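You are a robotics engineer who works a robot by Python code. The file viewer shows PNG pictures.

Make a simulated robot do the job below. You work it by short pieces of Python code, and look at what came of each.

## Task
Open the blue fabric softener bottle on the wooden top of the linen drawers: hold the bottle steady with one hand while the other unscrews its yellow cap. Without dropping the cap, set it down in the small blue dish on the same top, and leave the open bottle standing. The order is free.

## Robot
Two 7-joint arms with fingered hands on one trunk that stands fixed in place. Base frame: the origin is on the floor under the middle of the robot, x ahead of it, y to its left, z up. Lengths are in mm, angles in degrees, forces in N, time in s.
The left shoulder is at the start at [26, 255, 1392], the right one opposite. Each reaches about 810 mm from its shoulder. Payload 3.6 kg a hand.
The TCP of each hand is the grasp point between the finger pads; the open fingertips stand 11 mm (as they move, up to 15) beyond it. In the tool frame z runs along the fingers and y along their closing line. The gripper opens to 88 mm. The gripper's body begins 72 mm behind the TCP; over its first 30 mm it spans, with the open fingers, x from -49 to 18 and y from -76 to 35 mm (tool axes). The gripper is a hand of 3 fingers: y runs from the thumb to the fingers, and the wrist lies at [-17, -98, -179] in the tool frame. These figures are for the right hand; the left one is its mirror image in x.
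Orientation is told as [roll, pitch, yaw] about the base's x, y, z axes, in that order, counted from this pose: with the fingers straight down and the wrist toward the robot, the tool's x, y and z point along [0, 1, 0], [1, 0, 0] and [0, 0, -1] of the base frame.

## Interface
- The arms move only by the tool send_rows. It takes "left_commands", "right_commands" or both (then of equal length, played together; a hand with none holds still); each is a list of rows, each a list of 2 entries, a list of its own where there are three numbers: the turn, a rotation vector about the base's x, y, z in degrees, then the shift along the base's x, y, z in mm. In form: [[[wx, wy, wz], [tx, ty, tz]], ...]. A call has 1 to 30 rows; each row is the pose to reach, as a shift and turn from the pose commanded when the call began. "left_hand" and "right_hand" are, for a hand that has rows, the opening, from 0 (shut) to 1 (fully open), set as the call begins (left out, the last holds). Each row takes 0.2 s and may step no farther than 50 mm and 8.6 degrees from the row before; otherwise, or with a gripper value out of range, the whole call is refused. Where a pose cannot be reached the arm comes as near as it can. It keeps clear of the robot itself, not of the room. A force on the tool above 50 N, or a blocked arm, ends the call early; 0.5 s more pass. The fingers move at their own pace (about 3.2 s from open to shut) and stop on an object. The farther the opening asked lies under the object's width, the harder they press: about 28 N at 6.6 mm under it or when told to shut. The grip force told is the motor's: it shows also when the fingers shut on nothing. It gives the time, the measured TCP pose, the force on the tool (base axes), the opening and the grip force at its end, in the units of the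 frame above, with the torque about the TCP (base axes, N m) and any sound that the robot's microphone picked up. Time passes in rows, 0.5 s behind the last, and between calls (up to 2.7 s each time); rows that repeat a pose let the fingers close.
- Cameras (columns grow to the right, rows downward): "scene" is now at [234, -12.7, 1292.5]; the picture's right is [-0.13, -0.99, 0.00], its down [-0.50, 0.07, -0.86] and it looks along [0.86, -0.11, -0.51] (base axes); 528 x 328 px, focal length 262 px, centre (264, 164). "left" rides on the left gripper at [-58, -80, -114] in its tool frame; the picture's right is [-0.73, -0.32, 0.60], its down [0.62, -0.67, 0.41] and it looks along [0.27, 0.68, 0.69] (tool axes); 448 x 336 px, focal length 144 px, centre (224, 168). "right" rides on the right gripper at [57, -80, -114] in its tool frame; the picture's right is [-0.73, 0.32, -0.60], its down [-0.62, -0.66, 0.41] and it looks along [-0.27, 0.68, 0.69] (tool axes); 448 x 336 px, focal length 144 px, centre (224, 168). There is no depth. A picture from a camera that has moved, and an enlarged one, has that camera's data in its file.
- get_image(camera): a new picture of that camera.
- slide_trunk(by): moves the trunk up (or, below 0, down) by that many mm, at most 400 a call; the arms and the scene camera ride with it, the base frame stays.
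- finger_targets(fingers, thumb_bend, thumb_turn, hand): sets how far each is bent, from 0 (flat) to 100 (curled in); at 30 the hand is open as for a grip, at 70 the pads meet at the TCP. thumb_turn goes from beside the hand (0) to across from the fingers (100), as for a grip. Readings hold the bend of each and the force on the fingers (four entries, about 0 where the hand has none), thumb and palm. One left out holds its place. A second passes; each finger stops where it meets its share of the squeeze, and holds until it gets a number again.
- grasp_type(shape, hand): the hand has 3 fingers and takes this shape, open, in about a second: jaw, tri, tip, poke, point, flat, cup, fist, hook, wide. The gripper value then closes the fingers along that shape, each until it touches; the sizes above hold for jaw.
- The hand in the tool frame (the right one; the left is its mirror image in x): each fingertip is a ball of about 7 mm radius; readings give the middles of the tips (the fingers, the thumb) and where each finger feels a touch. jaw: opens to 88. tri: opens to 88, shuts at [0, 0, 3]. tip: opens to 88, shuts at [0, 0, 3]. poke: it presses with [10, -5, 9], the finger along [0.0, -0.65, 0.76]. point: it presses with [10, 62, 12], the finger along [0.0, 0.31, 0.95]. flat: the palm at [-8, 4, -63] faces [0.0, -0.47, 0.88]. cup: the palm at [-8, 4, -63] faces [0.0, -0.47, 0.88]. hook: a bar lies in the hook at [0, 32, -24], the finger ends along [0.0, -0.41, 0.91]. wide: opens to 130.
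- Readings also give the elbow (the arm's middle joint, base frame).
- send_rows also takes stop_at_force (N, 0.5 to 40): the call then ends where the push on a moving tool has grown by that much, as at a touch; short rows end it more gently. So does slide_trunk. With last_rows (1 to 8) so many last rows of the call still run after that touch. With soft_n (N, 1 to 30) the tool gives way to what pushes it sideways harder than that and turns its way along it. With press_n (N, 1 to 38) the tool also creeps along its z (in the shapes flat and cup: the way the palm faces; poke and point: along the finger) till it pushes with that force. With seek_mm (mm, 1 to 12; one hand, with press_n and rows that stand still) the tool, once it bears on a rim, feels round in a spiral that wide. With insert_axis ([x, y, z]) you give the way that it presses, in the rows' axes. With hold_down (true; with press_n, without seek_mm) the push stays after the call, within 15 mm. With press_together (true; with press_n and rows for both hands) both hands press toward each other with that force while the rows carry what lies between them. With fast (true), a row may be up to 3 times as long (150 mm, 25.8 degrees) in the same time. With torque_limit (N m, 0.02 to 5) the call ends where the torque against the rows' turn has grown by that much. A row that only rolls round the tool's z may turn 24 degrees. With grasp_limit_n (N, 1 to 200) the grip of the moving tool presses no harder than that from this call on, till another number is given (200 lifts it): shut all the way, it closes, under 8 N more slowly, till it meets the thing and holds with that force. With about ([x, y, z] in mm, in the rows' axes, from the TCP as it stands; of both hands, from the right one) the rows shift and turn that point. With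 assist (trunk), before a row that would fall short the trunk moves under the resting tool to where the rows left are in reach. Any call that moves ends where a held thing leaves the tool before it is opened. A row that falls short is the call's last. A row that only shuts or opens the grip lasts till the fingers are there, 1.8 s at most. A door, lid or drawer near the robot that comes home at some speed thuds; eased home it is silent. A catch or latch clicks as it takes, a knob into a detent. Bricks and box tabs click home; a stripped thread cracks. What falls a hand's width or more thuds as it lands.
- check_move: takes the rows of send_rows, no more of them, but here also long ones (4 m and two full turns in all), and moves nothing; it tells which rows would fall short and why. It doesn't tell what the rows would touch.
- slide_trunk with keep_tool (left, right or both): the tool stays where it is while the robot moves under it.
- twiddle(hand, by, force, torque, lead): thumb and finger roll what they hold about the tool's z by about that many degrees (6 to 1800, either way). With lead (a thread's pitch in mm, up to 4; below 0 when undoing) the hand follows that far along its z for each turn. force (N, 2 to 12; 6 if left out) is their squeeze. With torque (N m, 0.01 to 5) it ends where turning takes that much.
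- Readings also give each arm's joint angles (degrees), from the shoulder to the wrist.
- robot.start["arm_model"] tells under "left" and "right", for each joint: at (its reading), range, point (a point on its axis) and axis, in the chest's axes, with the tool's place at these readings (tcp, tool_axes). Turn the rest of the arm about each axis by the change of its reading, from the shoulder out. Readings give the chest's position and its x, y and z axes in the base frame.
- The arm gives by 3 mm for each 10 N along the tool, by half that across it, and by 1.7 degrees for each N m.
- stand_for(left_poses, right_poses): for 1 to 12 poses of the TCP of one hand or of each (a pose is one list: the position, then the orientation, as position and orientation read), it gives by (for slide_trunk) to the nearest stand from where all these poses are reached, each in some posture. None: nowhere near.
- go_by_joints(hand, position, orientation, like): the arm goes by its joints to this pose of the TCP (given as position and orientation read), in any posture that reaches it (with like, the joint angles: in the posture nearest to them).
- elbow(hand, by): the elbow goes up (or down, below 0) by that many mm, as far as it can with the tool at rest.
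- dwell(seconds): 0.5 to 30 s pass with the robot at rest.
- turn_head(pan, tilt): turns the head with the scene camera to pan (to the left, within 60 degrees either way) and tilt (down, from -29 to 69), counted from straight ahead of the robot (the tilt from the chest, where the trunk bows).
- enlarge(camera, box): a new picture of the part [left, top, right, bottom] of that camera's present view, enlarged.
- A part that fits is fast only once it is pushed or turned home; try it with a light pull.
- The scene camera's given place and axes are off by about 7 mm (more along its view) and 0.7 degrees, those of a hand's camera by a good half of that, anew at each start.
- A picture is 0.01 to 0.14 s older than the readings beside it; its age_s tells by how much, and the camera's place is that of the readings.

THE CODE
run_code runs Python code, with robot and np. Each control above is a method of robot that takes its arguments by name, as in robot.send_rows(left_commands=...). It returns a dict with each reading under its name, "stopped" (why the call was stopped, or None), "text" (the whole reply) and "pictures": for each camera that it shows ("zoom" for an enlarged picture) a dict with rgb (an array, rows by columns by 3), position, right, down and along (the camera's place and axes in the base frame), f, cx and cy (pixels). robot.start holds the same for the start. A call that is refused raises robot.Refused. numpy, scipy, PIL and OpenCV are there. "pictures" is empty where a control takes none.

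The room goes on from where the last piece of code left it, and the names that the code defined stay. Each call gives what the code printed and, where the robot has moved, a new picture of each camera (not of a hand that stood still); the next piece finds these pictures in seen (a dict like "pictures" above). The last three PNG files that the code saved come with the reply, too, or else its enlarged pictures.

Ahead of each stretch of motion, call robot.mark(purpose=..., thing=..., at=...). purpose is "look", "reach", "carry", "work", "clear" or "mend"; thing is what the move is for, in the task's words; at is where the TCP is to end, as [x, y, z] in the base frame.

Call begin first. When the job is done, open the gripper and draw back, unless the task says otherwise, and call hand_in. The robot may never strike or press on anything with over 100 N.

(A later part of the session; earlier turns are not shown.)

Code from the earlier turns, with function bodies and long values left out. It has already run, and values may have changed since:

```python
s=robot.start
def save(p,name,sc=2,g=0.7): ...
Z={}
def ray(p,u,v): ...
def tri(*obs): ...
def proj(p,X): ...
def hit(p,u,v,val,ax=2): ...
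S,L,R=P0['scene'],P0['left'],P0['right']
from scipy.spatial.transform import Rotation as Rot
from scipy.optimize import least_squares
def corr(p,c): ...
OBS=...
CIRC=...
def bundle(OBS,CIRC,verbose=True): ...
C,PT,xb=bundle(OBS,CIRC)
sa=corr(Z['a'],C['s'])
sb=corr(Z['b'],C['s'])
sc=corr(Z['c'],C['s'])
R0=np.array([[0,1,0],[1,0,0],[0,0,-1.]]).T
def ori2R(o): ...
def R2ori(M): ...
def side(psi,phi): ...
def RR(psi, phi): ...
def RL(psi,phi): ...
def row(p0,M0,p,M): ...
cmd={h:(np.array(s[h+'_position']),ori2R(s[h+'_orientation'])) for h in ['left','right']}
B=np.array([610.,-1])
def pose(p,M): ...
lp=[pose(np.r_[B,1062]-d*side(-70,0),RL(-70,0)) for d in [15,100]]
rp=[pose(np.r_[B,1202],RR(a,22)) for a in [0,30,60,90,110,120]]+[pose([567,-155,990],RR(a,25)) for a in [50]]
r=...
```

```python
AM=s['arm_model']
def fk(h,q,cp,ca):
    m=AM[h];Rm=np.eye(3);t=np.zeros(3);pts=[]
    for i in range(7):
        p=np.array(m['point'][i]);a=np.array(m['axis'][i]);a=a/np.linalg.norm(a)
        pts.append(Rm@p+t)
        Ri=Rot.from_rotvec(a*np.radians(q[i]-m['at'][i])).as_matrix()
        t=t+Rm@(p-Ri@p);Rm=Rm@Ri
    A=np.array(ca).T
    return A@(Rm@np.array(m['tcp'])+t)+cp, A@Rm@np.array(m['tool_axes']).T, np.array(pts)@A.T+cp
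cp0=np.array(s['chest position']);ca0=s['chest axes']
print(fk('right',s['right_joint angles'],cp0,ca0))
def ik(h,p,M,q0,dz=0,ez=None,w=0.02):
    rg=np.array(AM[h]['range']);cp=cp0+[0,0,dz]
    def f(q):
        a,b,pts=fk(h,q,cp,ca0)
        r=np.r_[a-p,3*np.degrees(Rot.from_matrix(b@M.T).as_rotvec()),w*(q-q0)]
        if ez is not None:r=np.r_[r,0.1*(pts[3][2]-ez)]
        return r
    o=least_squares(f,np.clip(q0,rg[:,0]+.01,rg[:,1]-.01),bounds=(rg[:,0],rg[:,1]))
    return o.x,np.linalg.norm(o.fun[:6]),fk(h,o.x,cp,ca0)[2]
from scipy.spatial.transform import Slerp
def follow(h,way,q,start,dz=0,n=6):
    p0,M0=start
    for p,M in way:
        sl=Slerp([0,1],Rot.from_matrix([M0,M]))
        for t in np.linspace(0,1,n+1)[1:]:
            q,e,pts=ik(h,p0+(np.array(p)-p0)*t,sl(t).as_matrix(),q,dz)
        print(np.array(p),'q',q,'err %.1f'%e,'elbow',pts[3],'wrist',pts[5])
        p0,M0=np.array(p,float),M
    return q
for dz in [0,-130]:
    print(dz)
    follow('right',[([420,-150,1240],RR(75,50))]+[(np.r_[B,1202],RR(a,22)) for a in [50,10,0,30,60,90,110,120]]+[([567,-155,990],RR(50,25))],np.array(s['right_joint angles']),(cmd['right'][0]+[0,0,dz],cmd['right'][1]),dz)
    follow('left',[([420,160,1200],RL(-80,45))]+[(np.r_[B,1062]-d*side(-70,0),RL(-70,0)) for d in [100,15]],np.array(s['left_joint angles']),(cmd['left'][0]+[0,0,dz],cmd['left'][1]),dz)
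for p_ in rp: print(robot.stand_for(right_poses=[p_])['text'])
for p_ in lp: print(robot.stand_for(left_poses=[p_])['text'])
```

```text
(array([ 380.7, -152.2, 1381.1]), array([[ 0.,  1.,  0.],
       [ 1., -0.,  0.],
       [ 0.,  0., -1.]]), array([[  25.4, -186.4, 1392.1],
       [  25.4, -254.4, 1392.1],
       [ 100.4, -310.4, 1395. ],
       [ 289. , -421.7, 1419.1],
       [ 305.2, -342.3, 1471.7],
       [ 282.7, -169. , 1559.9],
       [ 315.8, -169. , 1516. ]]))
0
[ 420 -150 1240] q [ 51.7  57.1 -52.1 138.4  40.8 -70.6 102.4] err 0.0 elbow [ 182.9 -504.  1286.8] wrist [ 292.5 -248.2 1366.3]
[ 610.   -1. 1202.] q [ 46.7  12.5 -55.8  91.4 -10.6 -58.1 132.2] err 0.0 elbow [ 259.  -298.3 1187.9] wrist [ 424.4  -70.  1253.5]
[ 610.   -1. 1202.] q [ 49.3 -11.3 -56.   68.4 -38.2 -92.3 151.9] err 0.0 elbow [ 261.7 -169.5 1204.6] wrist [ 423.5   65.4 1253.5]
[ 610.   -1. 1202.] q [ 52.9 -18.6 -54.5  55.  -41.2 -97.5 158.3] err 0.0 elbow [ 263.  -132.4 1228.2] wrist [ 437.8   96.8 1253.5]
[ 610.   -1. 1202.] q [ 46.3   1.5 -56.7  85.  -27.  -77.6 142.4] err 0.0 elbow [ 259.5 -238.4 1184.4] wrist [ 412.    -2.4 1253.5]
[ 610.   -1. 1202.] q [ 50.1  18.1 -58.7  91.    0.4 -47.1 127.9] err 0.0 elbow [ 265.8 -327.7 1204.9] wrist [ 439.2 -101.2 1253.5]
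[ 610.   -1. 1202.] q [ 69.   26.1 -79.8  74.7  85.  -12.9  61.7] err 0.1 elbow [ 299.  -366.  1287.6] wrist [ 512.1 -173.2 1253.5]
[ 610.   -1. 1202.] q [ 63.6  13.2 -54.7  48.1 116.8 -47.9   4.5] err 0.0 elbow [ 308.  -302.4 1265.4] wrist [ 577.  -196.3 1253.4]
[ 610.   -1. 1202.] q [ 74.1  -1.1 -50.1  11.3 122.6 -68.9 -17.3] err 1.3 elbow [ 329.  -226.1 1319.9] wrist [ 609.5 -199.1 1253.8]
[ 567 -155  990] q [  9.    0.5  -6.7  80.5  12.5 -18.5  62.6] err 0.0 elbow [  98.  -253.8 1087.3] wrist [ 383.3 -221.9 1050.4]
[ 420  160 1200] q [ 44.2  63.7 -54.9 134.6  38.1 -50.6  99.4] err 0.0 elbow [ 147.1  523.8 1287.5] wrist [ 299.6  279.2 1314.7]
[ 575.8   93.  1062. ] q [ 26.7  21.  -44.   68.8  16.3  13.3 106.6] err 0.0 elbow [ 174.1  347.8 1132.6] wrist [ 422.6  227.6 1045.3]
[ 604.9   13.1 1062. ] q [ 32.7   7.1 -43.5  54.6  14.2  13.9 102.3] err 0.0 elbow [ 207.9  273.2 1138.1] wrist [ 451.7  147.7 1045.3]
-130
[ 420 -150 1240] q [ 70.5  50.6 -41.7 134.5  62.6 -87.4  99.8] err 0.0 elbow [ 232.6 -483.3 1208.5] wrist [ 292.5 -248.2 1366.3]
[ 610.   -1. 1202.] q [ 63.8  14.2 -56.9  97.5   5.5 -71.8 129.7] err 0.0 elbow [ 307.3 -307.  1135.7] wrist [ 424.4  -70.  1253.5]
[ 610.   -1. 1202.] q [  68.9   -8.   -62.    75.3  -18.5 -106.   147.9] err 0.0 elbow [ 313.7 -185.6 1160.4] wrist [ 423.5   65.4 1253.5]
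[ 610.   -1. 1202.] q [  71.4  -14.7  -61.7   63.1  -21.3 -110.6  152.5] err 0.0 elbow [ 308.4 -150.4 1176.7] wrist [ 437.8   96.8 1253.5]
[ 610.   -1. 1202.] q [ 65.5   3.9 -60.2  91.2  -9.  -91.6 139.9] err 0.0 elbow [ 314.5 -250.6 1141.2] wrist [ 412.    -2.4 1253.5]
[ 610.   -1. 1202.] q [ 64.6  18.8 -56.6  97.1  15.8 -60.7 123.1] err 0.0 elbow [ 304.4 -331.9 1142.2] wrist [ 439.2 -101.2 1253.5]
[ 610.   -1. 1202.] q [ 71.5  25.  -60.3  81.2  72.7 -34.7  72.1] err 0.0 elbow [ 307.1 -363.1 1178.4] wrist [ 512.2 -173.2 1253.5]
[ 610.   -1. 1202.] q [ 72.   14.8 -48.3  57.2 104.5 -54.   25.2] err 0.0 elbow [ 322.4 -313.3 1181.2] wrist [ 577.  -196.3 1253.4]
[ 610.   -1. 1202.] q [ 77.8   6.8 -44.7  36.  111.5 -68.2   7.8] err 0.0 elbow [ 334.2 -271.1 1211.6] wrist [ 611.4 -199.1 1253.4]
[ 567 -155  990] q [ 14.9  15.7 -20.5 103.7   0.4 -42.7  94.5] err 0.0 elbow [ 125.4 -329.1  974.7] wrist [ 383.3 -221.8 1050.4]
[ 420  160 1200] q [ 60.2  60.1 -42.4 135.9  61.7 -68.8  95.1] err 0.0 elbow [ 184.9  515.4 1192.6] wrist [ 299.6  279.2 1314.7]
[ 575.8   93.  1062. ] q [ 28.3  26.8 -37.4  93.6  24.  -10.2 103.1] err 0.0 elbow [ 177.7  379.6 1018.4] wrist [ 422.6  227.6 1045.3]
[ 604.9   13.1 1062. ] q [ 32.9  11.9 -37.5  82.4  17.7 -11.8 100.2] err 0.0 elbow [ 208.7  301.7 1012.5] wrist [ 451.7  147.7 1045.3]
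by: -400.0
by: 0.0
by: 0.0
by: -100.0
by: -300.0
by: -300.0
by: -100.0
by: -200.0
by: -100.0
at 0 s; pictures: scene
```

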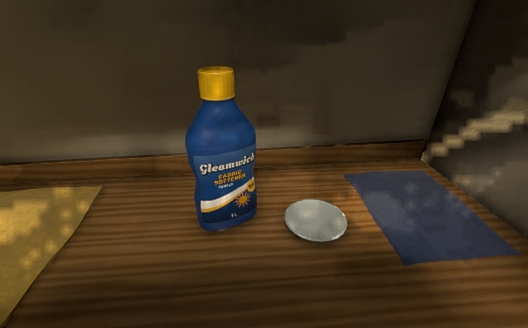

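```python
from scipy.interpolate import CubicSpline,PchipInterpolator
from scipy.spatial.transform import RotationSpline
SPH=np.array([[10,51,3,8],[-10,51,3,8],[10,51,-25,10],[-10,51,-25,10],[10,43,-50,12],[-10,43,-50,12],[-13,8,-82,34],[-15,-40,-105,38],[0,-52,1,9],[0,-48,-35,12],[0,-35,-70,18],[-17,-65,-135,45],[-17,-98,-179,50],[57,-80,-114,25]],float)
def spheres(h,p,M):
    c=SPH[:,:3]*([1,1,1] if h=='right' else [-1,1,1]);return c@M.T+p,SPH[:,3]
def clear(h,p,M):
    c,r=spheres(h,p,M)
    cab=np.hypot(np.maximum(473-c[:,0],0),np.maximum(1348-c[:,2],0))-r
    knob=np.linalg.norm(c-[460,-128,1427],axis=1)-r-15
    return np.array([cab.min(),knob.min(),(c[:,2]-r-958).min()])
def curve(start,way,n,ease=0.6):
    Ps=np.array([start[0]]+[w[0] for w in way],float);Ms=[start[1]]+[w[1] for w in way]
    d=[max(np.linalg.norm(Ps[i+1]-Ps[i])/5.,np.degrees(Rot.from_matrix(Ms[i+1]@Ms[i].T).magnitude()),1e-3) for i in range(len(way))]
    T=np.r_[0,np.cumsum(d)]/sum(d)
    u=np.linspace(0,1,n+1)[1:];t=np.clip((1-ease)*u+ease*(u*u*(3-2*u)),0,1)
    pp=PchipInterpolator(T,Ps)(t);mm=RotationSpline(T,Rot.from_matrix(Ms))(t).as_matrix()
    return list(zip(pp,mm))
def rows(h,path): return [row(*cmd[h],p,M) for p,M in path]
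def steps(h,path):
    a=[cmd[h]]+path
    return max(np.linalg.norm(a[i+1][0]-a[i][0]) for i in range(len(path))),max(np.degrees(Rot.from_matrix(a[i+1][1]@a[i][1].T).magnitude()) for i in range(len(path)))
def show(r,hs=('left','right')):
    print('stopped',r['stopped'],'t',r.get('time_s'))
    for k,v in r.items():
        if k in('text','pictures','stopped','time_s'):continue
        if k.split('_')[0] in('left','right') and k.split('_')[0] not in hs: continue
        print(' ',k,v)
def go(left=None,right=None,**kw):
    a={}
    if left is not None:a['left_commands']=rows('left',left)
    if right is not None:a['right_commands']=rows('right',right)
    r=robot.send_rows(**a,**kw)
    for h,pa in(('left',left),('right',right)):
        if pa is not None:
            cmd[h]=pa[-1] if r['stopped'] is None else (np.array(r[h+'_position']),ori2R(r[h+'_orientation']))
    return r
pr=curve(cmd['right'],[([368,-153,1358],RR(86,75)),([395,-150,1305],RR(75,30))],18)
pl=curve(cmd['left'],[([385,140,1320],RL(-85,62)),([500,160,1180],RL(-70,8))],18)
for h,pa in(('right',pr),('left',pl)):
    print(h,steps(h,pa));print(np.array([clear(h,*x) for x in [cmd[h]]+pa]).T)
print(robot.check_move(left_commands=rows('left',pl),right_commands=rows('right',pr))['text'])
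follow('right',pr[2::3],np.array(s['right_joint angles']),cmd['right'],n=2)
follow('left',pl[2::3],np.array(s['left_joint angles']),cmd['left'],n=2)
```

```text
right (np.float64(6.18077789076203), np.float64(4.451720170249285))
[[ 26.3  29.   32.6  36.8  40.8  43.5  44.   44.2  44.3  44.2  43.6  42.5
   40.7  38.5  36.3  34.1  32.2  30.7  29.6]
 [  7.2  10.4  14.9  20.6  26.7  32.3  36.6  41.4  46.9  52.6  58.4  64.1
   69.5  74.4  78.9  82.8  85.8  88.1  89.9]
 [410.7 408.  404.3 399.7 394.5 388.9 383.2 377.3 371.4 365.5 359.8 354.3
  349.1 344.4 340.1 336.4 333.2 330.7 328.8]]
left (np.float64(19.4287791066448), np.float64(6.068539739003664))
[[ 15.5  18.   20.9  23.4  25.4  26.6  27.2  27.9  32.1  34.2  40.4  51.2
   64.2  76.1  89.5 101.2 100.3 101.  102.4]
 [213.2 216.7 221.6 228.1 236.  245.  253.9 263.1 273.  283.3 294.  305.
  316.1 322.1 326.7 331.1 335.2 338.8 341.6]
 [435.9 428.3 417.9 405.3 390.9 375.1 358.6 341.8 325.1 308.5 292.3 276.7
  262.  248.5 236.2 220.3 203.  189.1 179. ]]
right hand would fall short: row 11, 12, 13, 14, 15, 16, 17, 18 (row 11: joint 4 at its end (1 is at the shoulder); short by 6.0 mm and 5.0 degrees; the last pose is in reach with the trunk moved by 50.0 mm; with assist the robot looks for a place from which the rows are in reach)
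left fingertips at the last pose, as now bent (base frame): [[547.0, 174.0, 1192.0], [546.0, 176.0, 1172.0], [450.0, 142.0, 1182.0]]
right fingertips at the last pose, as now bent (base frame): [[444.0, -157.0, 1313.0], [441.0, -166.0, 1296.0], [344.0, -136.0, 1305.0]]
[ 375.  -152.5 1369.9] q [  89.    40.1  -52.4  131.2   74.  -111.5   83.2] err 0.0 elbow [ 279.4 -437.7 1401.6] wrist [ 276.2 -186.8 1545.7]
[ 368. -153. 1355.] q [  81.8   46.   -48.   137.    72.5 -103.8   89.7] err 0.0 elbow [ 258.  -463.6 1374.6] wrist [ 265.  -214.1 1520.9]
[ 369.  -152.8 1338.8] q [ 71.1  53.3 -43.4 142.3  67.4 -91.5  95.5] err 0.0 elbow [ 223.1 -492.6 1343.6] wrist [ 257.3 -242.4 1484.9]
[ 374.3 -152.2 1323.5] q [ 63.4  62.3 -45.  144.   61.8 -73.  101.4] err 6.6 elbow [ 179.7 -521.2 1335.2] wrist [ 260.8 -266.7 1446.7]
[ 384.7 -151.1 1311.8] q [ 61.7  69.7 -54.1 144.   51.8 -54.4 111.1] err 8.9 elbow [ 147.7 -538.8 1343.5] wrist [ 265.3 -282.2 1407.5]
[ 395. -150. 1305.] q [ 59.7  71.6 -59.  144.   40.  -46.4 121.6] err 5.1 elbow [ 137.7 -542.6 1341.8] wrist [ 265.  -285.6 1380.7]
[ 388.5  127.5 1375.8] q [  91.    37.   -55.3  127.4   72.6 -108.3   84.7] err 0.0 elbow [ 289.   423.2 1409.2] wrist [ 289.1  169.9 1549.6]
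[ 385.   137.8 1331.4] q [ 76.6  48.4 -50.9 136.9  66.7 -93.2  90.8] err 0.0 elbow [ 246.9  473.1 1354.7] wrist [ 281.   218.5 1488.1]
[ 393.   146.6 1282.9] q [ 56.3  61.  -48.1 142.   53.1 -68.2  97.9] err 0.0 elbow [ 176.7  517.  1311.5] wrist [ 276.6  262.  1405.3]
[ 424.9  153.9 1237.1] q [ 34.9  63.8 -45.  136.1  32.7 -42.4 108.8] err 0.0 elbow [ 130.   525.5 1274.1] wrist [ 291.5  288.6 1314.1]
[ 467.4  158.3 1201.1] q [ 20.4  54.2 -37.8 123.3  19.5 -25.2 114.8] err 0.0 elbow [ 113.1  497.2 1214.1] wrist [ 320.7  296.6 1235.9]
[ 500.  160. 1180.] q [ 17.   45.3 -34.6 112.4  16.1 -14.7 115.5] err 0.0 elbow [ 112.4  464.9 1176.7] wrist [ 346.6  295.2 1188.3]
at 0 s; pictures: scene
```

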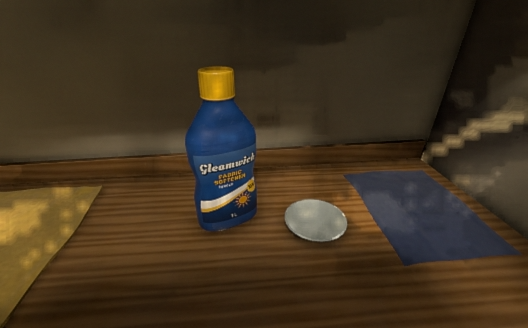

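```python
pr=curve(cmd['right'],[([372,-146,1358],RR(87,77)),([412,-100,1298],RR(70,32))],17)
pl=curve(cmd['left'],[([385,135,1320],RL(-85,62)),([530,150,1175],RL(-70,6))],17)
for h,pa in(('right',pr),('left',pl)):
    print(h,steps(h,pa));print(np.array([clear(h,*x) for x in [cmd[h]]+pa]).T)
print(robot.check_move(left_commands=rows('left',pl),right_commands=rows('right',pr))['text'])
follow('right',pr[1::3],np.array(s['right_joint angles']),cmd['right'],n=2)
```

```text
right (np.float64(8.25449890287254), np.float64(4.686884716347235))
[[ 26.3  28.9  32.4  36.1  39.1  39.9  39.9  39.8  39.2  38.   36.2  33.6
   30.8  28.3  26.2  24.7  24.   23.8]
 [  7.2  10.   14.1  19.   23.9  27.5  31.2  35.5  40.1  44.7  49.3  53.6
   57.6  61.2  64.4  67.3  69.7  71.6]
 [410.7 407.3 402.7 397.1 390.8 384.4 377.8 371.  364.2 357.6 351.2 345.3
  339.7 334.8 330.4 326.8 324.  321.9]]
left (np.float64(23.544529938699366), np.float64(6.579388708516388))
[[ 15.5  18.3  21.3  23.9  25.8  26.8  27.3  29.5  32.2  36.2  46.7  58.7
   72.2  88.4  87.6  87.3  89.6  93. ]
 [213.2 216.5 221.3 227.8 235.7 244.6 253.6 263.2 273.4 284.3 295.8 307.9
  313.5 318.6 324.  329.4 334.3 338.3]
 [435.9 427.6 416.2 402.2 386.2 368.9 350.9 332.8 314.7 297.  279.8 263.5
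  248.4 234.8 215.1 195.7 180.3 168.8]]
right hand would fall short: row 11, 12, 13, 14, 15, 16, 17 (row 11: joint 4 at its end (1 is at the shoulder); short by 8.0 mm and 5.0 degrees; the last pose is in reach with the trunk moved by 50.0 mm; with assist the robot looks for a place from which the rows are in reach)
left fingertips at the last pose, as now bent (base frame): [[577.0, 164.0, 1187.0], [577.0, 166.0, 1167.0], [480.0, 132.0, 1177.0]]
right fingertips at the last pose, as now bent (base frame): [[460.0, -111.0, 1306.0], [457.0, -121.0, 1289.0], [362.0, -82.0, 1298.0]]
[ 379.5 -150.2 1372.5] q [  90.4   38.5  -53.7  129.3   73.6 -112.7   81.2] err 0.0 elbow [ 284.4 -430.2 1407.2] wrist [ 281.5 -178.4 1549.9]
[ 372.  -145.1 1355.8] q [  83.7   43.   -50.1  135.1   71.9 -105.8   88.3] err 0.0 elbow [ 269.2 -450.9 1380.1] wrist [ 270.7 -200.2 1524.8]
[ 373.9 -135.9 1336.8] q [ 74.2  47.8 -47.2 140.6  65.  -96.   96.6] err 0.0 elbow [ 247.1 -471.1 1346.3] wrist [ 262.5 -218.7 1487.1]
[ 382.2 -123.1 1318.9] q [ 65.1  51.1 -47.7 144.   53.7 -85.1 106.2] err 2.9 elbow [ 225.5 -483.7 1317.3] wrist [ 259.8 -226.2 1444.9]
[ 397.4 -109.6 1305.4] q [ 60.3  52.9 -53.  144.   40.7 -74.4 116.9] err 5.3 elbow [ 212.4 -489.1 1302. ] wrist [ 265.1 -224.2 1405.8]
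[ 412. -100. 1298.] q [ 55.1  51.6 -54.6 143.8  29.3 -70.6 124.3] err 0.0 elbow [ 207.7 -484.1 1281.6] wrist [ 265.2 -217.5 1378.6]
at 0 s; pictures: scene
```

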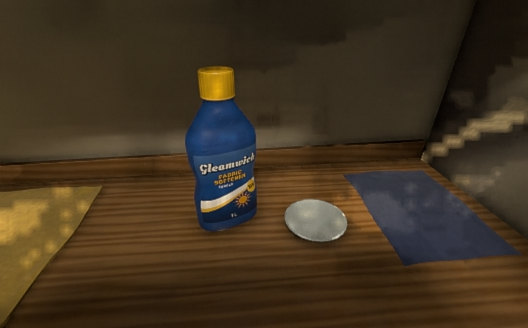

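```python
pr=curve(cmd['right'],[([377,-147,1365],RR(87,81)),([396,-120,1325],RR(76,55))],17)
print(np.array([clear('right',*x) for x in pr]).T)
t=robot.check_move(left_commands=rows('left',pl),right_commands=rows('right',pr))['text'];print(t)
if t.startswith('every'):
    robot.mark(purpose='reach',thing='blue fabric softener bottle',at=[530,150,1175])
    r=go(left=pl,right=pr);show(r);r1=r
```

```text
[[ 27.7  29.6  31.8  33.7  34.7  34.8  34.7  34.4  33.9  33.   31.6  29.9
   27.8  25.4  23.   20.8  19. ]
 [  8.7  10.9  13.5  16.3  18.5  20.2  22.1  24.3  26.5  28.6  30.7  32.5
   34.1  35.6  36.8  37.8  38.6]
 [408.8 406.1 402.9 399.1 395.  390.7 386.3 381.8 377.3 372.8 368.6 364.6
  360.9 357.6 354.7 352.5 350.8]]
every row is in reach
left fingertips at the last pose, as now bent (base frame): [[577.0, 164.0, 1187.0], [577.0, 166.0, 1167.0], [480.0, 132.0, 1177.0]]
right fingertips at the last pose, as now bent (base frame): [[446.0, -123.0, 1329.0], [442.0, -139.0, 1318.0], [344.0, -108.0, 1325.0]]
stopped stopped in row 8 (left hand): the arm was blocked (forearm on something outside); the commanded pose is now the measured one t 2.1
  left_position [385.7, 134.2, 1318.7]
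  left_orientation [-29.1, 0.3, 5.4]
  left_wrist_force [0.8, -1.1, -0.4]
  left_moment [0.01, 0.0, 0.02]
  left_width 87.6
  left_grip_force 0.0
  left_shape jaw
  left_bend [30.0, 30.0, 97.0]
  left_finger forces [0.0, 0.0, 0.0, 0.1, 0.0, 0.0]
  left_fingertips [[-9.9, 51.4, 3.2], [10.2, 50.7, 2.6], [-0.3, -51.2, 0.8]]
  left_joint angles [78.1, 53.9, -57.1, 139.6, 64.9, -83.5, 96.2]
  left_elbow [227.2, 495.5, 1365.3]
  right_position [375.3, -145.4, 1359.6]
  right_orientation [12.4, -0.5, -4.3]
  right_wrist_force [0.7, -0.8, -0.9]
  right_moment [0.02, -0.01, -0.02]
  right_width 87.6
  right_grip_force 0.0
  right_shape jaw
  right_bend [30.0, 30.0, 97.0]
  right_finger forces [0.1, 0.0, 0.0, 0.0, 0.1, 0.0]
  right_fingertips [[9.5, 50.9, 2.8], [-9.3, 51.1, 3.1], [-0.9, -50.5, 1.0]]
  right_joint angles [95.6, 45.9, -62.2, 134.3, 75.6, -100.0, 91.6]
  right_elbow [260.2, -460.2, 1425.7]
  left joints allow a turn about the tool's z of [250.0, -80.0]
  right joints allow a turn about the tool's z of [130.0, -240.0]
  the left forearm leant on something, up to 28 N 
  trunk travel left (down, up) [-534.0, 223.0]
  chest position [9.6, -0.0, 1392.2]
  chest axes [[0.9998, 0.0001, -0.0176], [-0.0001, 1.0, 0.0005], [0.0176, -0.0005, 0.9998]]
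  head pan, tilt [-7.4, 30.3]
  stops so far 1
  stopped in row 8 (left hand) the arm was blocked (forearm on something outside); the commanded pose is now the measured one
at 2 s; pictures: scene, right, left
```

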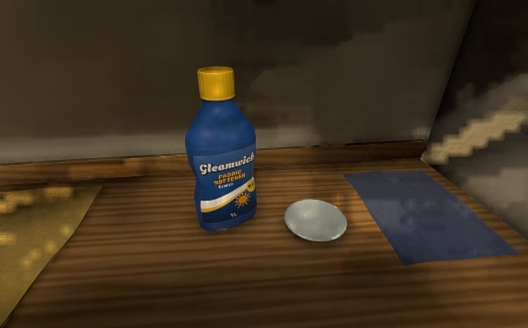

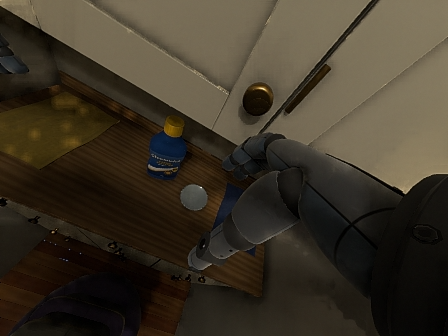

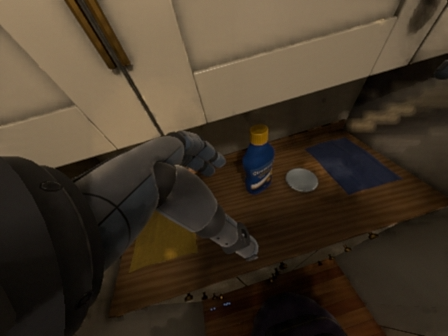

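```python
P1=dict(seen)
for c in ['left','right']: save(P1[c],c+'1.png',3,0.55)
def sweep(h,r,zs):
    q=np.array(r[h+'_joint angles']);p,M,pts=fk(h,q,cp0,ca0)
    for ez in zs:
        q,e,pts=ik(h,p,M,q,0,ez,w=0.005)
        print(h,ez,q,'err %.1f'%e,pts[3],pts[5])
sweep('left',r1,range(1360,1130,-30));sweep('right',r1,range(1420,1250,-30))
```

```text
left 1360 [ 77.4  53.6 -56.3 139.6  64.8 -84.   96. ] err 0.0 [ 228.1  491.5 1360. ] [ 275.6  227.1 1468. ]
left 1330 [ 69.2  49.6 -46.9 139.6  63.  -90.2  92.9] err 0.0 [ 235.7  478.5 1330. ] [ 275.6  227.1 1468. ]
left 1300 [ 62.4  44.6 -38.6 139.6  60.8 -96.6  89.5] err 0.0 [ 242.8  460.7 1300. ] [ 275.6  227.1 1468. ]
left 1270 [  56.7   38.4  -31.3  139.6   57.9 -103.5   85.4] err 0.0 [ 249.3  436.8 1270. ] [ 275.6  227.1 1468. ]
left 1240 [  51.8   30.9  -24.5  139.6   53.8 -111.    80. ] err 0.0 [ 254.8  404.4 1240. ] [ 275.6  227.1 1468. ]
left 1210 [  49.5   26.4  -21.1  139.6   51.  -115.    76.5] err 0.4 [ 256.6  384.  1224.8] [ 275.6  227.5 1467.6]
left 1180 [  49.1   26.1  -20.8  139.7   50.8 -115.    76.1] err 1.1 [ 255.8  382.9 1222.9] [ 275.5  228.1 1466.8]
left 1150 [  48.7   25.9  -20.4  139.8   50.5 -115.    75.7] err 1.8 [ 255.1  381.8 1221.1] [ 275.5  228.7 1465.9]
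right 1420 [  94.2   45.3  -60.6  134.3   75.1 -101.2   91.3] err 0.0 [ 261.5 -458.5 1420. ] [ 268.8 -191.7 1531.8]
right 1390 [  86.2   41.5  -51.5  134.3   72.1 -108.3   89.1] err 0.0 [ 275.  -443.9 1390. ] [ 268.8 -191.7 1531.8]
right 1360 [  79.8   37.   -44.   134.3   68.8 -115.    86.5] err 0.1 [ 286.  -425.9 1362.6] [ 268.8 -191.8 1531.8]
right 1330 [  79.4   36.9  -43.7  134.4   68.6 -115.    86.3] err 0.8 [ 285.8 -425.9 1360.9] [ 268.9 -192.6 1531.3]
right 1300 [  79.    36.9  -43.3  134.4   68.4 -115.    86.1] err 1.4 [ 285.7 -425.8 1359.2] [ 269.  -193.4 1530.8]
right 1270 [  78.6   36.9  -42.9  134.5   68.2 -115.    85.8] err 2.1 [ 285.5 -425.7 1357.5] [ 269.2 -194.1 1530.3]
at 2 s; pictures: left1.png, right1.png
```

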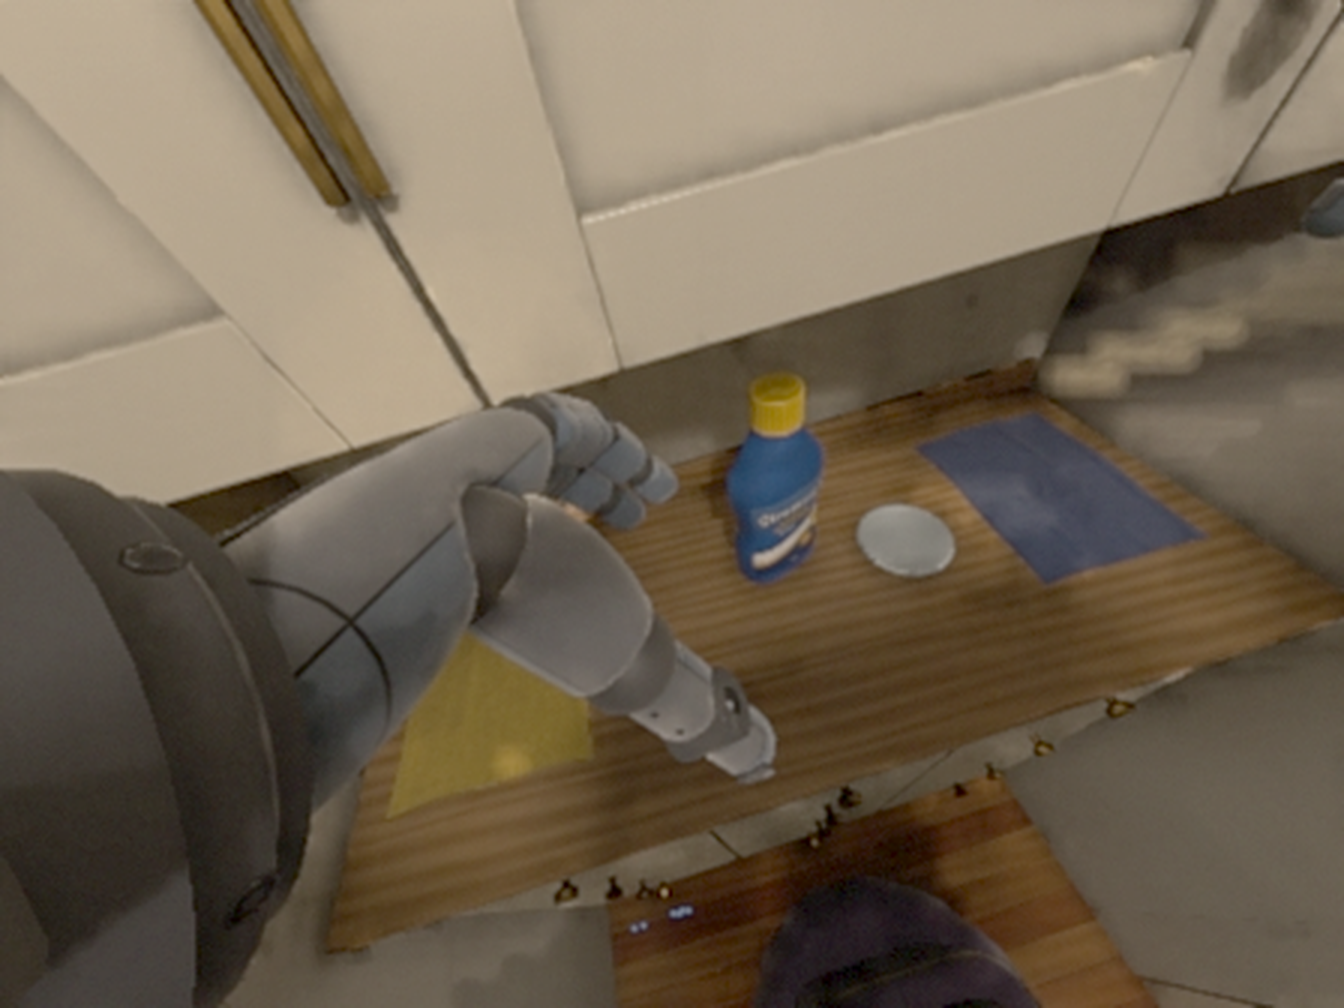

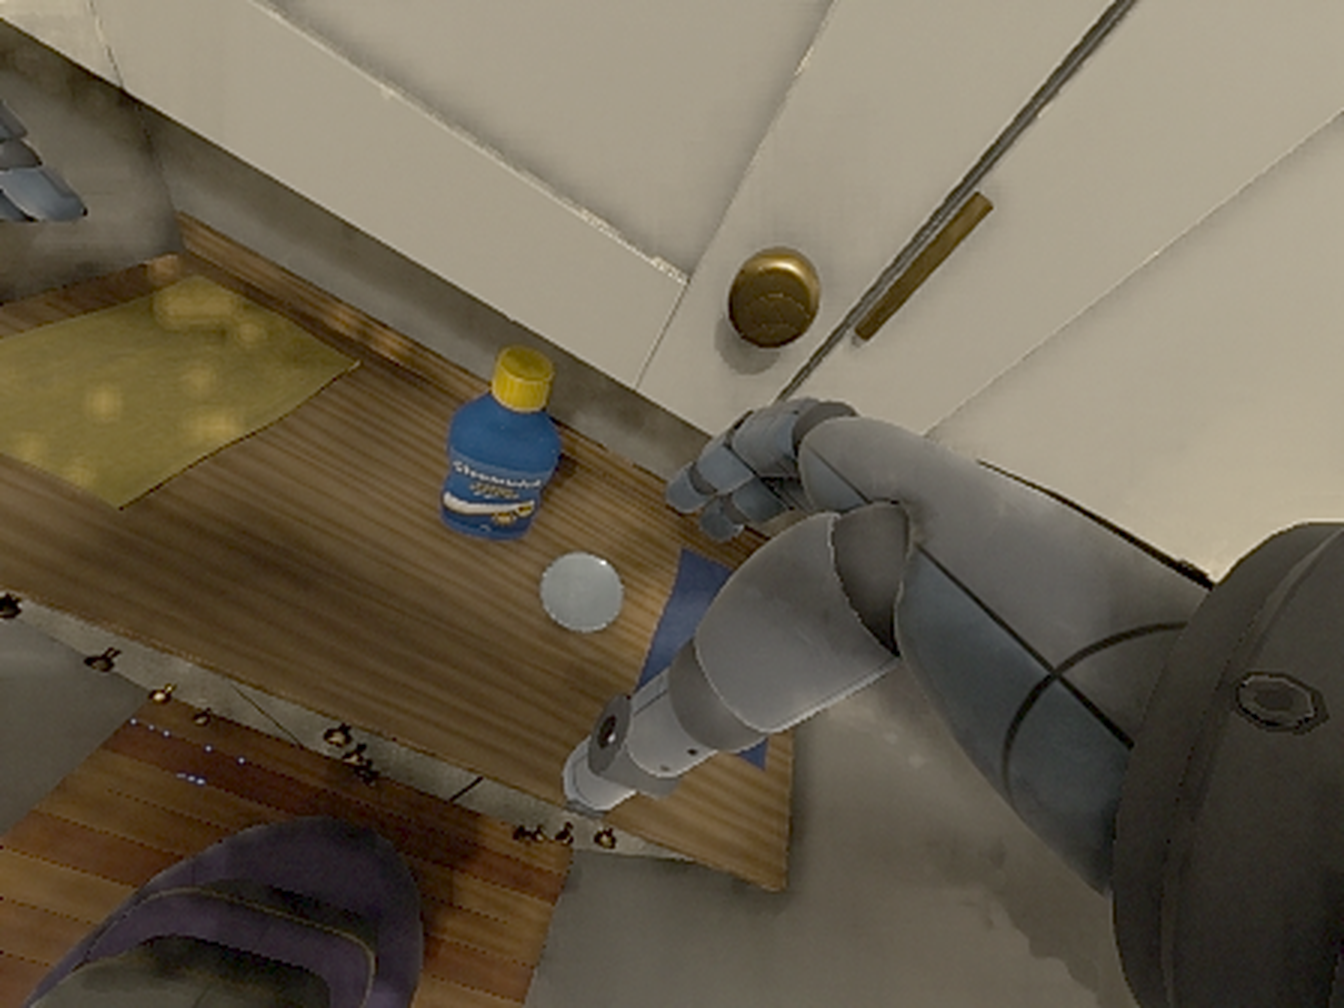

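```python
Z['l1']=robot.enlarge(camera='left',box=[220,120,325,198])['pictures']['zoom']
Z['r1']=robot.enlarge(camera='right',box=[120,112,218,185])['pictures']['zoom']
for n in ['l1','r1']: save(Z[n],'z'+n+'.png',2)
l1=corr(P1['left'],C['l']);rr1=corr(P1['right'],C['r'])
print('floor L',hit(l1,612/3,1000/3,0),hit(l1,610/3,905/3,0),hit(rr1,0,815/3,0),hit(rr1,140/3,695/3,0))
print('floor R',hit(l1,1003/3,775/3,0),hit(l1,1160/3,1005/3,0),hit(rr1,573/3,850/3,0),hit(rr1,525/3,1005/3,0))
print('top corners',hit(l1,330/3,951/3,958),hit(rr1,785/3,890/3,958))
robot.mark(purpose='mend',thing='elbows away from the side walls',at=list(map(float,cmd['left'][0])))
r=robot.elbow(hand='left',by=-130);show(r,['left'])
robot.mark(purpose='mend',thing='elbows away from the side walls',at=list(map(float,cmd['right'][0])))
r=robot.elbow(hand='right',by=-60);show(r,['right'])
```

```text
floor L [206.8 555.4   0. ] [366.4 537.    0. ] [125.  585.4   0. ] [361.8 572.4   0. ]
floor R [ 364.  -533.3    0. ] [ -44.4 -538.7    0. ] [ 371.2 -521.2    0. ] [  84.6 -526.6    0. ]
top corners [354.7 522.4 958. ] [ 356.4 -500.3  958. ]
stopped None t 3.7
  left_position [385.5, 134.5, 1318.3]
  left_orientation [-29.0, 0.3, 5.3]
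  left_wrist_force [0.6, 0.9, 0.6]
  left_moment [0.02, -0.03, -0.02]
  left_width 87.6
  left_grip_force 0.0
  left_shape jaw
  left_bend [30.0, 30.0, 97.0]
  left_finger forces [0.0, 0.0, 0.0, 0.0, 0.0, 0.0]
  left_fingertips [[-9.9, 51.4, 3.2], [10.2, 50.7, 2.6], [-0.3, -51.2, 0.8]]
  left_joint angles [51.1, 29.8, -23.7, 139.7, 53.2, -112.0, 79.3]
  left_elbow [253.9, 401.1, 1236.9]
  trunk travel left (down, up) [-534.0, 223.0]
  chest position [8.7, 0.5, 1393.7]
  chest axes [[0.9998, 0.0001, -0.0177], [-0.0001, 1.0, 0.0], [0.0177, 0.0, 0.9998]]
  head pan, tilt [-7.4, 30.3]
  stops so far 1
stopped None t 4.8
  right_position [375.6, -145.1, 1359.5]
  right_orientation [12.3, -0.3, -4.3]
  right_wrist_force [0.4, -0.4, -0.2]
  right_moment [0.02, 0.02, 0.0]
  right_width 87.6
  right_grip_force 0.1
  right_shape jaw
  right_bend [30.0, 30.0, 97.0]
  right_finger forces [0.0, 0.0, 0.0, 0.0, 0.1, 0.0]
  right_fingertips [[9.5, 50.9, 2.8], [-9.3, 51.1, 3.1], [-0.9, -50.5, 1.0]]
  right_joint angles [79.9, 37.2, -44.2, 134.4, 69.0, -114.8, 86.7]
  right_elbow [284.6, -426.5, 1362.0]
  trunk travel left (down, up) [-534.0, 223.0]
  chest position [8.9, -0.4, 1392.6]
  chest axes [[0.9998, -0.0001, -0.0181], [0.0001, 1.0, -0.0001], [0.0181, 0.0001, 0.9998]]
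  head pan, tilt [-7.4, 30.3]
  stops so far 1
at 5 s; pictures: scene, zl1.png, zr1.png
```

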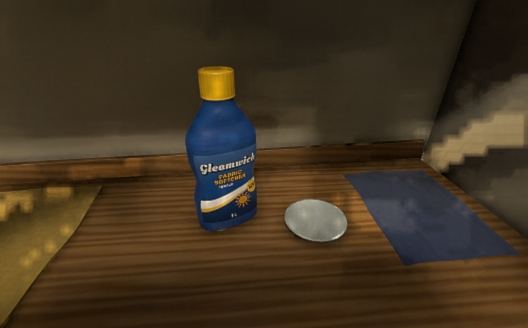

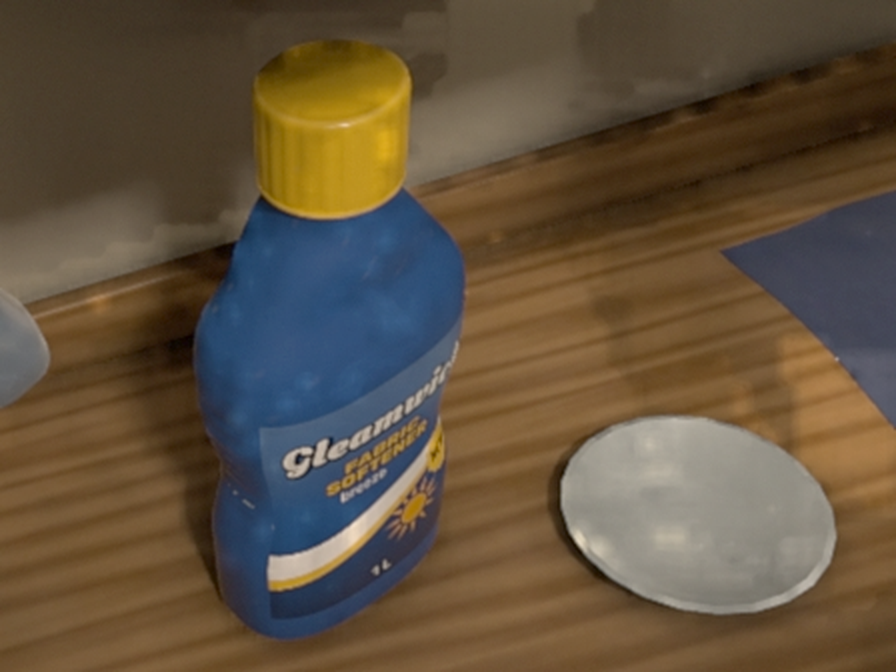

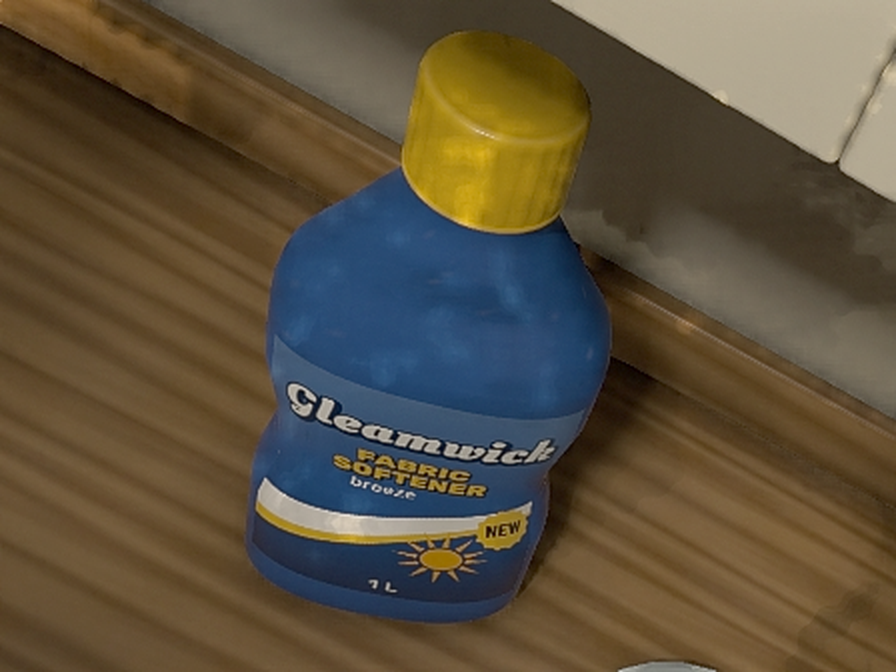

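```python
def add(c,p,d,k=2.):
    for n,(u,v) in d.items(): OBS.setdefault(n,[]).append((c,p,u/k,v/k))
add('l',Z['l1'],{'sun':(413,509),'1L':(381,567),'labTL':(259,428),'stripeT':(268,555),'stripeB':(269,591),'labBL':(273,618),'S':(333,490),'R':(421,427),'t1':(722,252),'dish':(698,515)})
add('r',Z['r1'],{'sun':(441,559),'new':(502,531),'1L':(383,586),'labTL':(275,334),'stripeT':(264,477),'stripeB':(256,510),'S':(342,463),'R':(477,490),'idot':(488,437),'cb':(839,163)})
add('l',P1['left'],{'t2':(1046,583),'t5':(1030,413),'t4':(1033,389),'cb':(1108,230),'ct':(1192,53)},3.)
add('r',P1['right'],{'t3':(360,364),'t1':(683,547),'ct':(689,281)},3.)
CIRC['capB']+=[('l',Z['l1'],u/2,v/2) for u,v in [(262,194),(285,212),(325,220),(365,213),(398,194)]]+[('r',Z['r1'],u/2,v/2) for u,v in [(404,172),(420,197),(455,222),(500,233),(540,228)]]
C,PT,xb=bundle(OBS,CIRC)
qL=np.array([51.1,29.8,-23.7,139.7,53.2,-112.0,79.3]);qR=np.array(r['right_joint angles'])
def sim(h,path,q,dz=0,lift=0):
    out=[]
    for p,M in path:
        q,e,pts=ik(h,p-[5,0,-1],M,q,dz)
        if lift: q,e,pts=ik(h,p-[5,0,-1],M,q,dz,pts[3][2]+lift,w=0.005)
        out.append(np.r_[pts[3],q[3],q[5],e,clear(h,p,M)[:2]])
    return np.array(out),q
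pl=curve(cmd['left'],[([420,128,1255],RL(-80,42)),([535,140,1172],RL(-70,6))],12)
pr=curve(cmd['right'],[([380,-118,1338],RR(82,70)),([405,-80,1305],RR(70,50))],12)
for lift in [0,5]:
    print(sim('left',pl,qL,0,lift)[0]);print(sim('right',pr,qR,0,lift)[0])
```

```text
rms 0.7162058691268078 max 3.254699909486571
s [6.96, 3.75, 5.81, -0.3, 0.29, -0.39]
l [1.1, -0.57, -6.01, -0.27, 0.08, 0.22]
r [2.62, 0.02, 1.03, 0.17, 0.65, -0.0]
table 947.4984191926803 5.150420831545866 cap [ 618.3   -3.7 1177.5   25.2] [3.6 0.7 2.  0.3]
sun [ 592.3  -32.5 1004.2]
new [ 605.1  -48.2 1023.7]
1L [584.5 -15.6 978.5]
labTL [ 581.7   37.7 1100.8]
stripeT [ 582.8   36.3 1015.8]
stripeB [581.1  37.4 993.2]
labBL [581.   36.9 970.3]
S [ 582.2    8.8 1049.5]
R [ 599.2  -36.2 1048.7]
idot [ 595.7  -35.9 1084.8]
dish [ 572.9 -161.   960.6]
t1 [ 728.6 -277.9  948.4]
t2 [ 471.8 -272.9  948.5]
t3 [744.6 267.9 948.7]
t4 [ 781.8 -514.6  947.5]
t5 [ 725.1 -478.8  948.4]
cb [ 477.7 -103.8 1352. ]
ct [ 479.8 -103.1 1409.2]
[[ 244.7  402.  1223.6  140.3 -109.     0.    25.6  258.4]
 [ 226.9  405.7 1205.6  140.7 -103.7    0.    26.1  262.8]
 [ 203.6  408.2 1185.1  140.4  -96.8    0.    26.3  269.1]
 [ 177.3  407.8 1164.9  139.2  -88.5    0.    35.2  275.3]
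 [ 151.2  403.9 1147.   136.9  -79.5    0.    44.5  283.2]
 [ 128.1  396.1 1132.1  133.4  -70.     0.    57.4  292.7]
 [ 110.7  385.9 1120.7  128.9  -60.6    0.    74.3  303.1]
 [ 100.4  375.5 1112.9  123.7  -51.6    0.    84.5  309.8]
 [  96.8  366.8 1108.4  118.1  -43.5    0.    83.6  316.8]
 [  98.4  361.2 1106.6  112.7  -36.5    0.    86.   323.6]
 [ 102.8  358.7 1106.9  108.   -30.9    0.    89.9  329.4]
 [ 107.5  358.5 1108.1  104.6  -26.9    0.    93.4  333.7]]
[[ 285.7 -425.6 1358.5  135.2 -114.3    0.    36.1   22.8]
 [ 286.6 -422.9 1352.1  135.7 -113.3    0.    35.1   23.3]
 [ 287.1 -420.  1344.2  136.3 -112.1    0.    33.7   25.3]
 [ 286.6 -418.1 1335.6  137.  -110.7    0.    31.9   28.4]
 [ 285.5 -416.5 1326.5  137.8 -109.3    0.    29.8   32.2]
 [ 284.  -414.7 1317.1  138.6 -107.8    0.    27.4   36.7]
 [ 282.2 -412.9 1307.9  139.2 -106.4    0.    24.9   39.4]
 [ 280.1 -411.5 1299.2  139.8 -105.     0.    22.9   41.8]
 [ 277.7 -410.6 1291.4  140.2 -103.8    0.    21.4   44.1]
 [ 275.3 -410.2 1285.   140.5 -102.6    0.    20.3   46.1]
 [ 273.  -410.3 1280.   140.6 -101.7    0.    19.4   47.6]
 [ 271.3 -410.7 1276.7  140.7 -101.     0.    18.8   48.5]]
[[ 244.1  408.4 1228.6  140.3 -107.7    0.    25.6  258.4]
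 [ 226.1  418.3 1215.8  140.7 -101.2    0.    26.1  262.8]
 [ 203.6  427.2 1200.6  140.4  -93.1    0.    26.3  269.1]
 [ 178.9  433.7 1185.8  139.2  -83.9    0.    35.2  275.3]
 [ 155.1  437.  1172.8  136.9  -73.8    0.    44.5  283.2]
 [ 134.9  436.8 1161.8  133.4  -63.4    0.    57.4  292.7]
 [ 120.5  433.6 1153.1  128.9  -53.1    0.    74.3  303.1]
 [ 113.   429.3 1147.1  123.7  -43.1    0.    84.5  309.8]
 [ 112.   425.6 1144.1  118.1  -34.     0.    83.6  316.8]
 [ 116.   423.5 1144.2  112.7  -25.8    0.    86.   323.6]
 [ 122.8  423.4 1146.7  108.   -19.1    0.    89.9  329.4]
 [ 129.7  424.6 1150.4  104.6  -14.3    0.    93.4  333.7]]
[[ 283.9 -429.2 1363.5  135.2 -113.     0.    36.1   22.8]
 [ 283.3 -429.9 1362.2  135.7 -110.9    0.    35.1   23.3]
 [ 282.7 -430.3 1359.6  136.3 -108.6    0.    33.7   25.3]
 [ 281.5 -431.4 1356.3  137.  -106.1    0.    31.9   28.4]
 [ 280.1 -432.6 1352.6  137.8 -103.7    0.    29.8   32.2]
 [ 278.9 -433.4 1348.7  138.6 -101.4    0.    27.4   36.7]
 [ 277.9 -433.9 1344.8  139.2  -99.3    0.    24.9   39.4]
 [ 276.8 -434.5 1341.5  139.8  -97.4    0.    22.9   41.8]
 [ 275.6 -435.5 1339.   140.2  -95.7    0.    21.4   44.1]
 [ 274.2 -436.9 1337.7  140.5  -94.1    0.    20.3   46.1]
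 [ 272.9 -438.8 1337.9  140.6  -92.6    0.    19.4   47.6]
 [ 271.8 -440.8 1339.7  140.7  -91.4    0.    18.8   48.5]]
at 5 s; pictures: none, as the robot has not moved
```

```python
pl=curve(cmd['left'],[([420,128,1255],RL(-80,42)),([548,135,1165],RL(-70,5))],12)
pr=curve(cmd['right'],[([380,-118,1338],RR(82,70)),([405,-80,1300],RR(70,50))],12)
print(steps('left',pl),steps('right',pr))
t=robot.check_move(left_commands=rows('left',pl),right_commands=rows('right',pr))['text'];print(t)
if t.startswith('every'):
    robot.mark(purpose='reach',thing='blue fabric softener bottle',at=[548,135,1165])
    r=go(left=pl,right=pr);show(r);r2=r
```

```text
(np.float64(24.56322587892278), np.float64(6.214869614939115)) (np.float64(10.951766460458076), np.float64(3.422262439355449))
every row is in reach
left fingertips at the last pose, as now bent (base frame): [[596.0, 149.0, 1175.0], [595.0, 151.0, 1155.0], [499.0, 117.0, 1165.0]]
right fingertips at the last pose, as now bent (base frame): [[455.0, -88.0, 1305.0], [450.0, -102.0, 1293.0], [356.0, -62.0, 1300.0]]
stopped None t 8.3
  left_position [544.5, 136.0, 1165.0]
  left_orientation [-85.0, 0.0, 19.9]
  left_wrist_force [0.4, -1.0, -0.1]
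  left_moment [-0.01, -0.02, -0.04]
  left_width 87.6
  left_grip_force 0.0
  left_shape jaw
  left_bend [30.0, 30.0, 97.0]
  left_finger forces [0.0, 0.1, 0.1, 0.0, 0.1, 0.0]
  left_fingertips [[-9.9, 51.4, 3.2], [10.2, 50.7, 2.6], [-0.3, -51.2, 0.8]]
  left_joint angles [15.0, 24.0, -20.2, 100.3, 56.2, -20.7, 59.6]
  left_elbow [125.7, 373.0, 1121.5]
  right_position [404.0, -79.1, 1301.0]
  right_orientation [39.6, 0.1, -19.6]
  right_wrist_force [0.7, -0.6, 0.2]
  right_moment [0.0, -0.01, -0.02]
  right_width 87.6
  right_grip_force 0.1
  right_shape jaw
  right_bend [30.0, 30.0, 97.0]
  right_finger forces [0.0, 0.1, 0.1, 0.0, 0.0, 0.0]
  right_fingertips [[9.5, 50.9, 2.8], [-9.3, 51.1, 3.1], [-0.9, -50.5, 1.0]]
  right_joint angles [69.9, 39.2, -59.3, 140.5, 42.2, -94.2, 117.9]
  right_elbow [271.9, -433.4, 1315.8]
  left joints allow a turn about the tool's z of [10.0, -160.0]
  right joints allow a turn about the tool's z of [60.0, -70.0]
  trunk travel left (down, up) [-534.0, 223.0]
  chest position [9.0, 0.3, 1392.6]
  chest axes [[0.9998, 0.0, -0.0176], [0.0, 1.0, -0.0001], [0.0176, 0.0001, 0.9998]]
  head pan, tilt [-7.4, 30.3]
  stops so far 1
at 8 s; pictures: scene, right, left
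```

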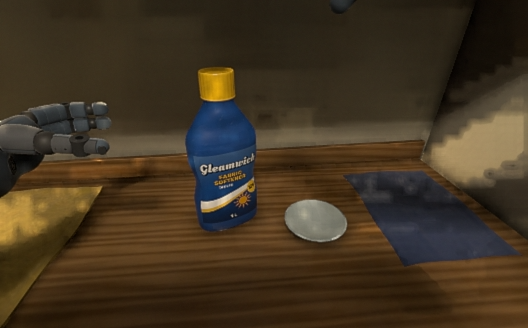

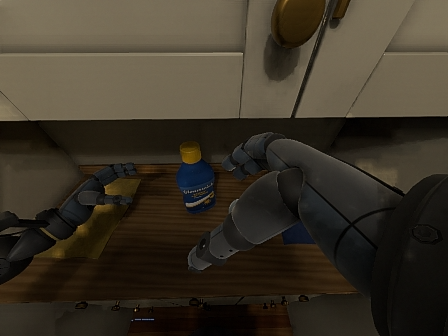

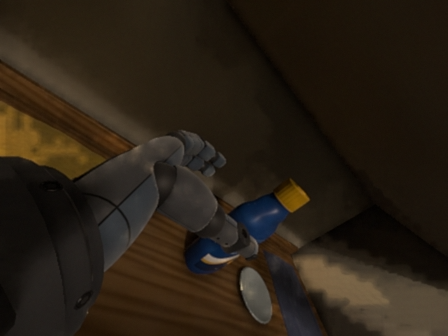

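```python
P2=dict(seen)
Z['l2']=robot.enlarge(camera='left',box=[160,170,360,325])['pictures']['zoom']
Z['r2']=robot.enlarge(camera='right',box=[100,125,230,222])['pictures']['zoom']
Z['s2']=robot.enlarge(camera='scene',box=[0,90,150,185])['pictures']['zoom']
for n in ['l2','r2','s2']: save(Z[n],'z'+n+'.png',3,0.6)
```

```text
at 8 s; pictures: zl2.png, zr2.png, zs2.png
```

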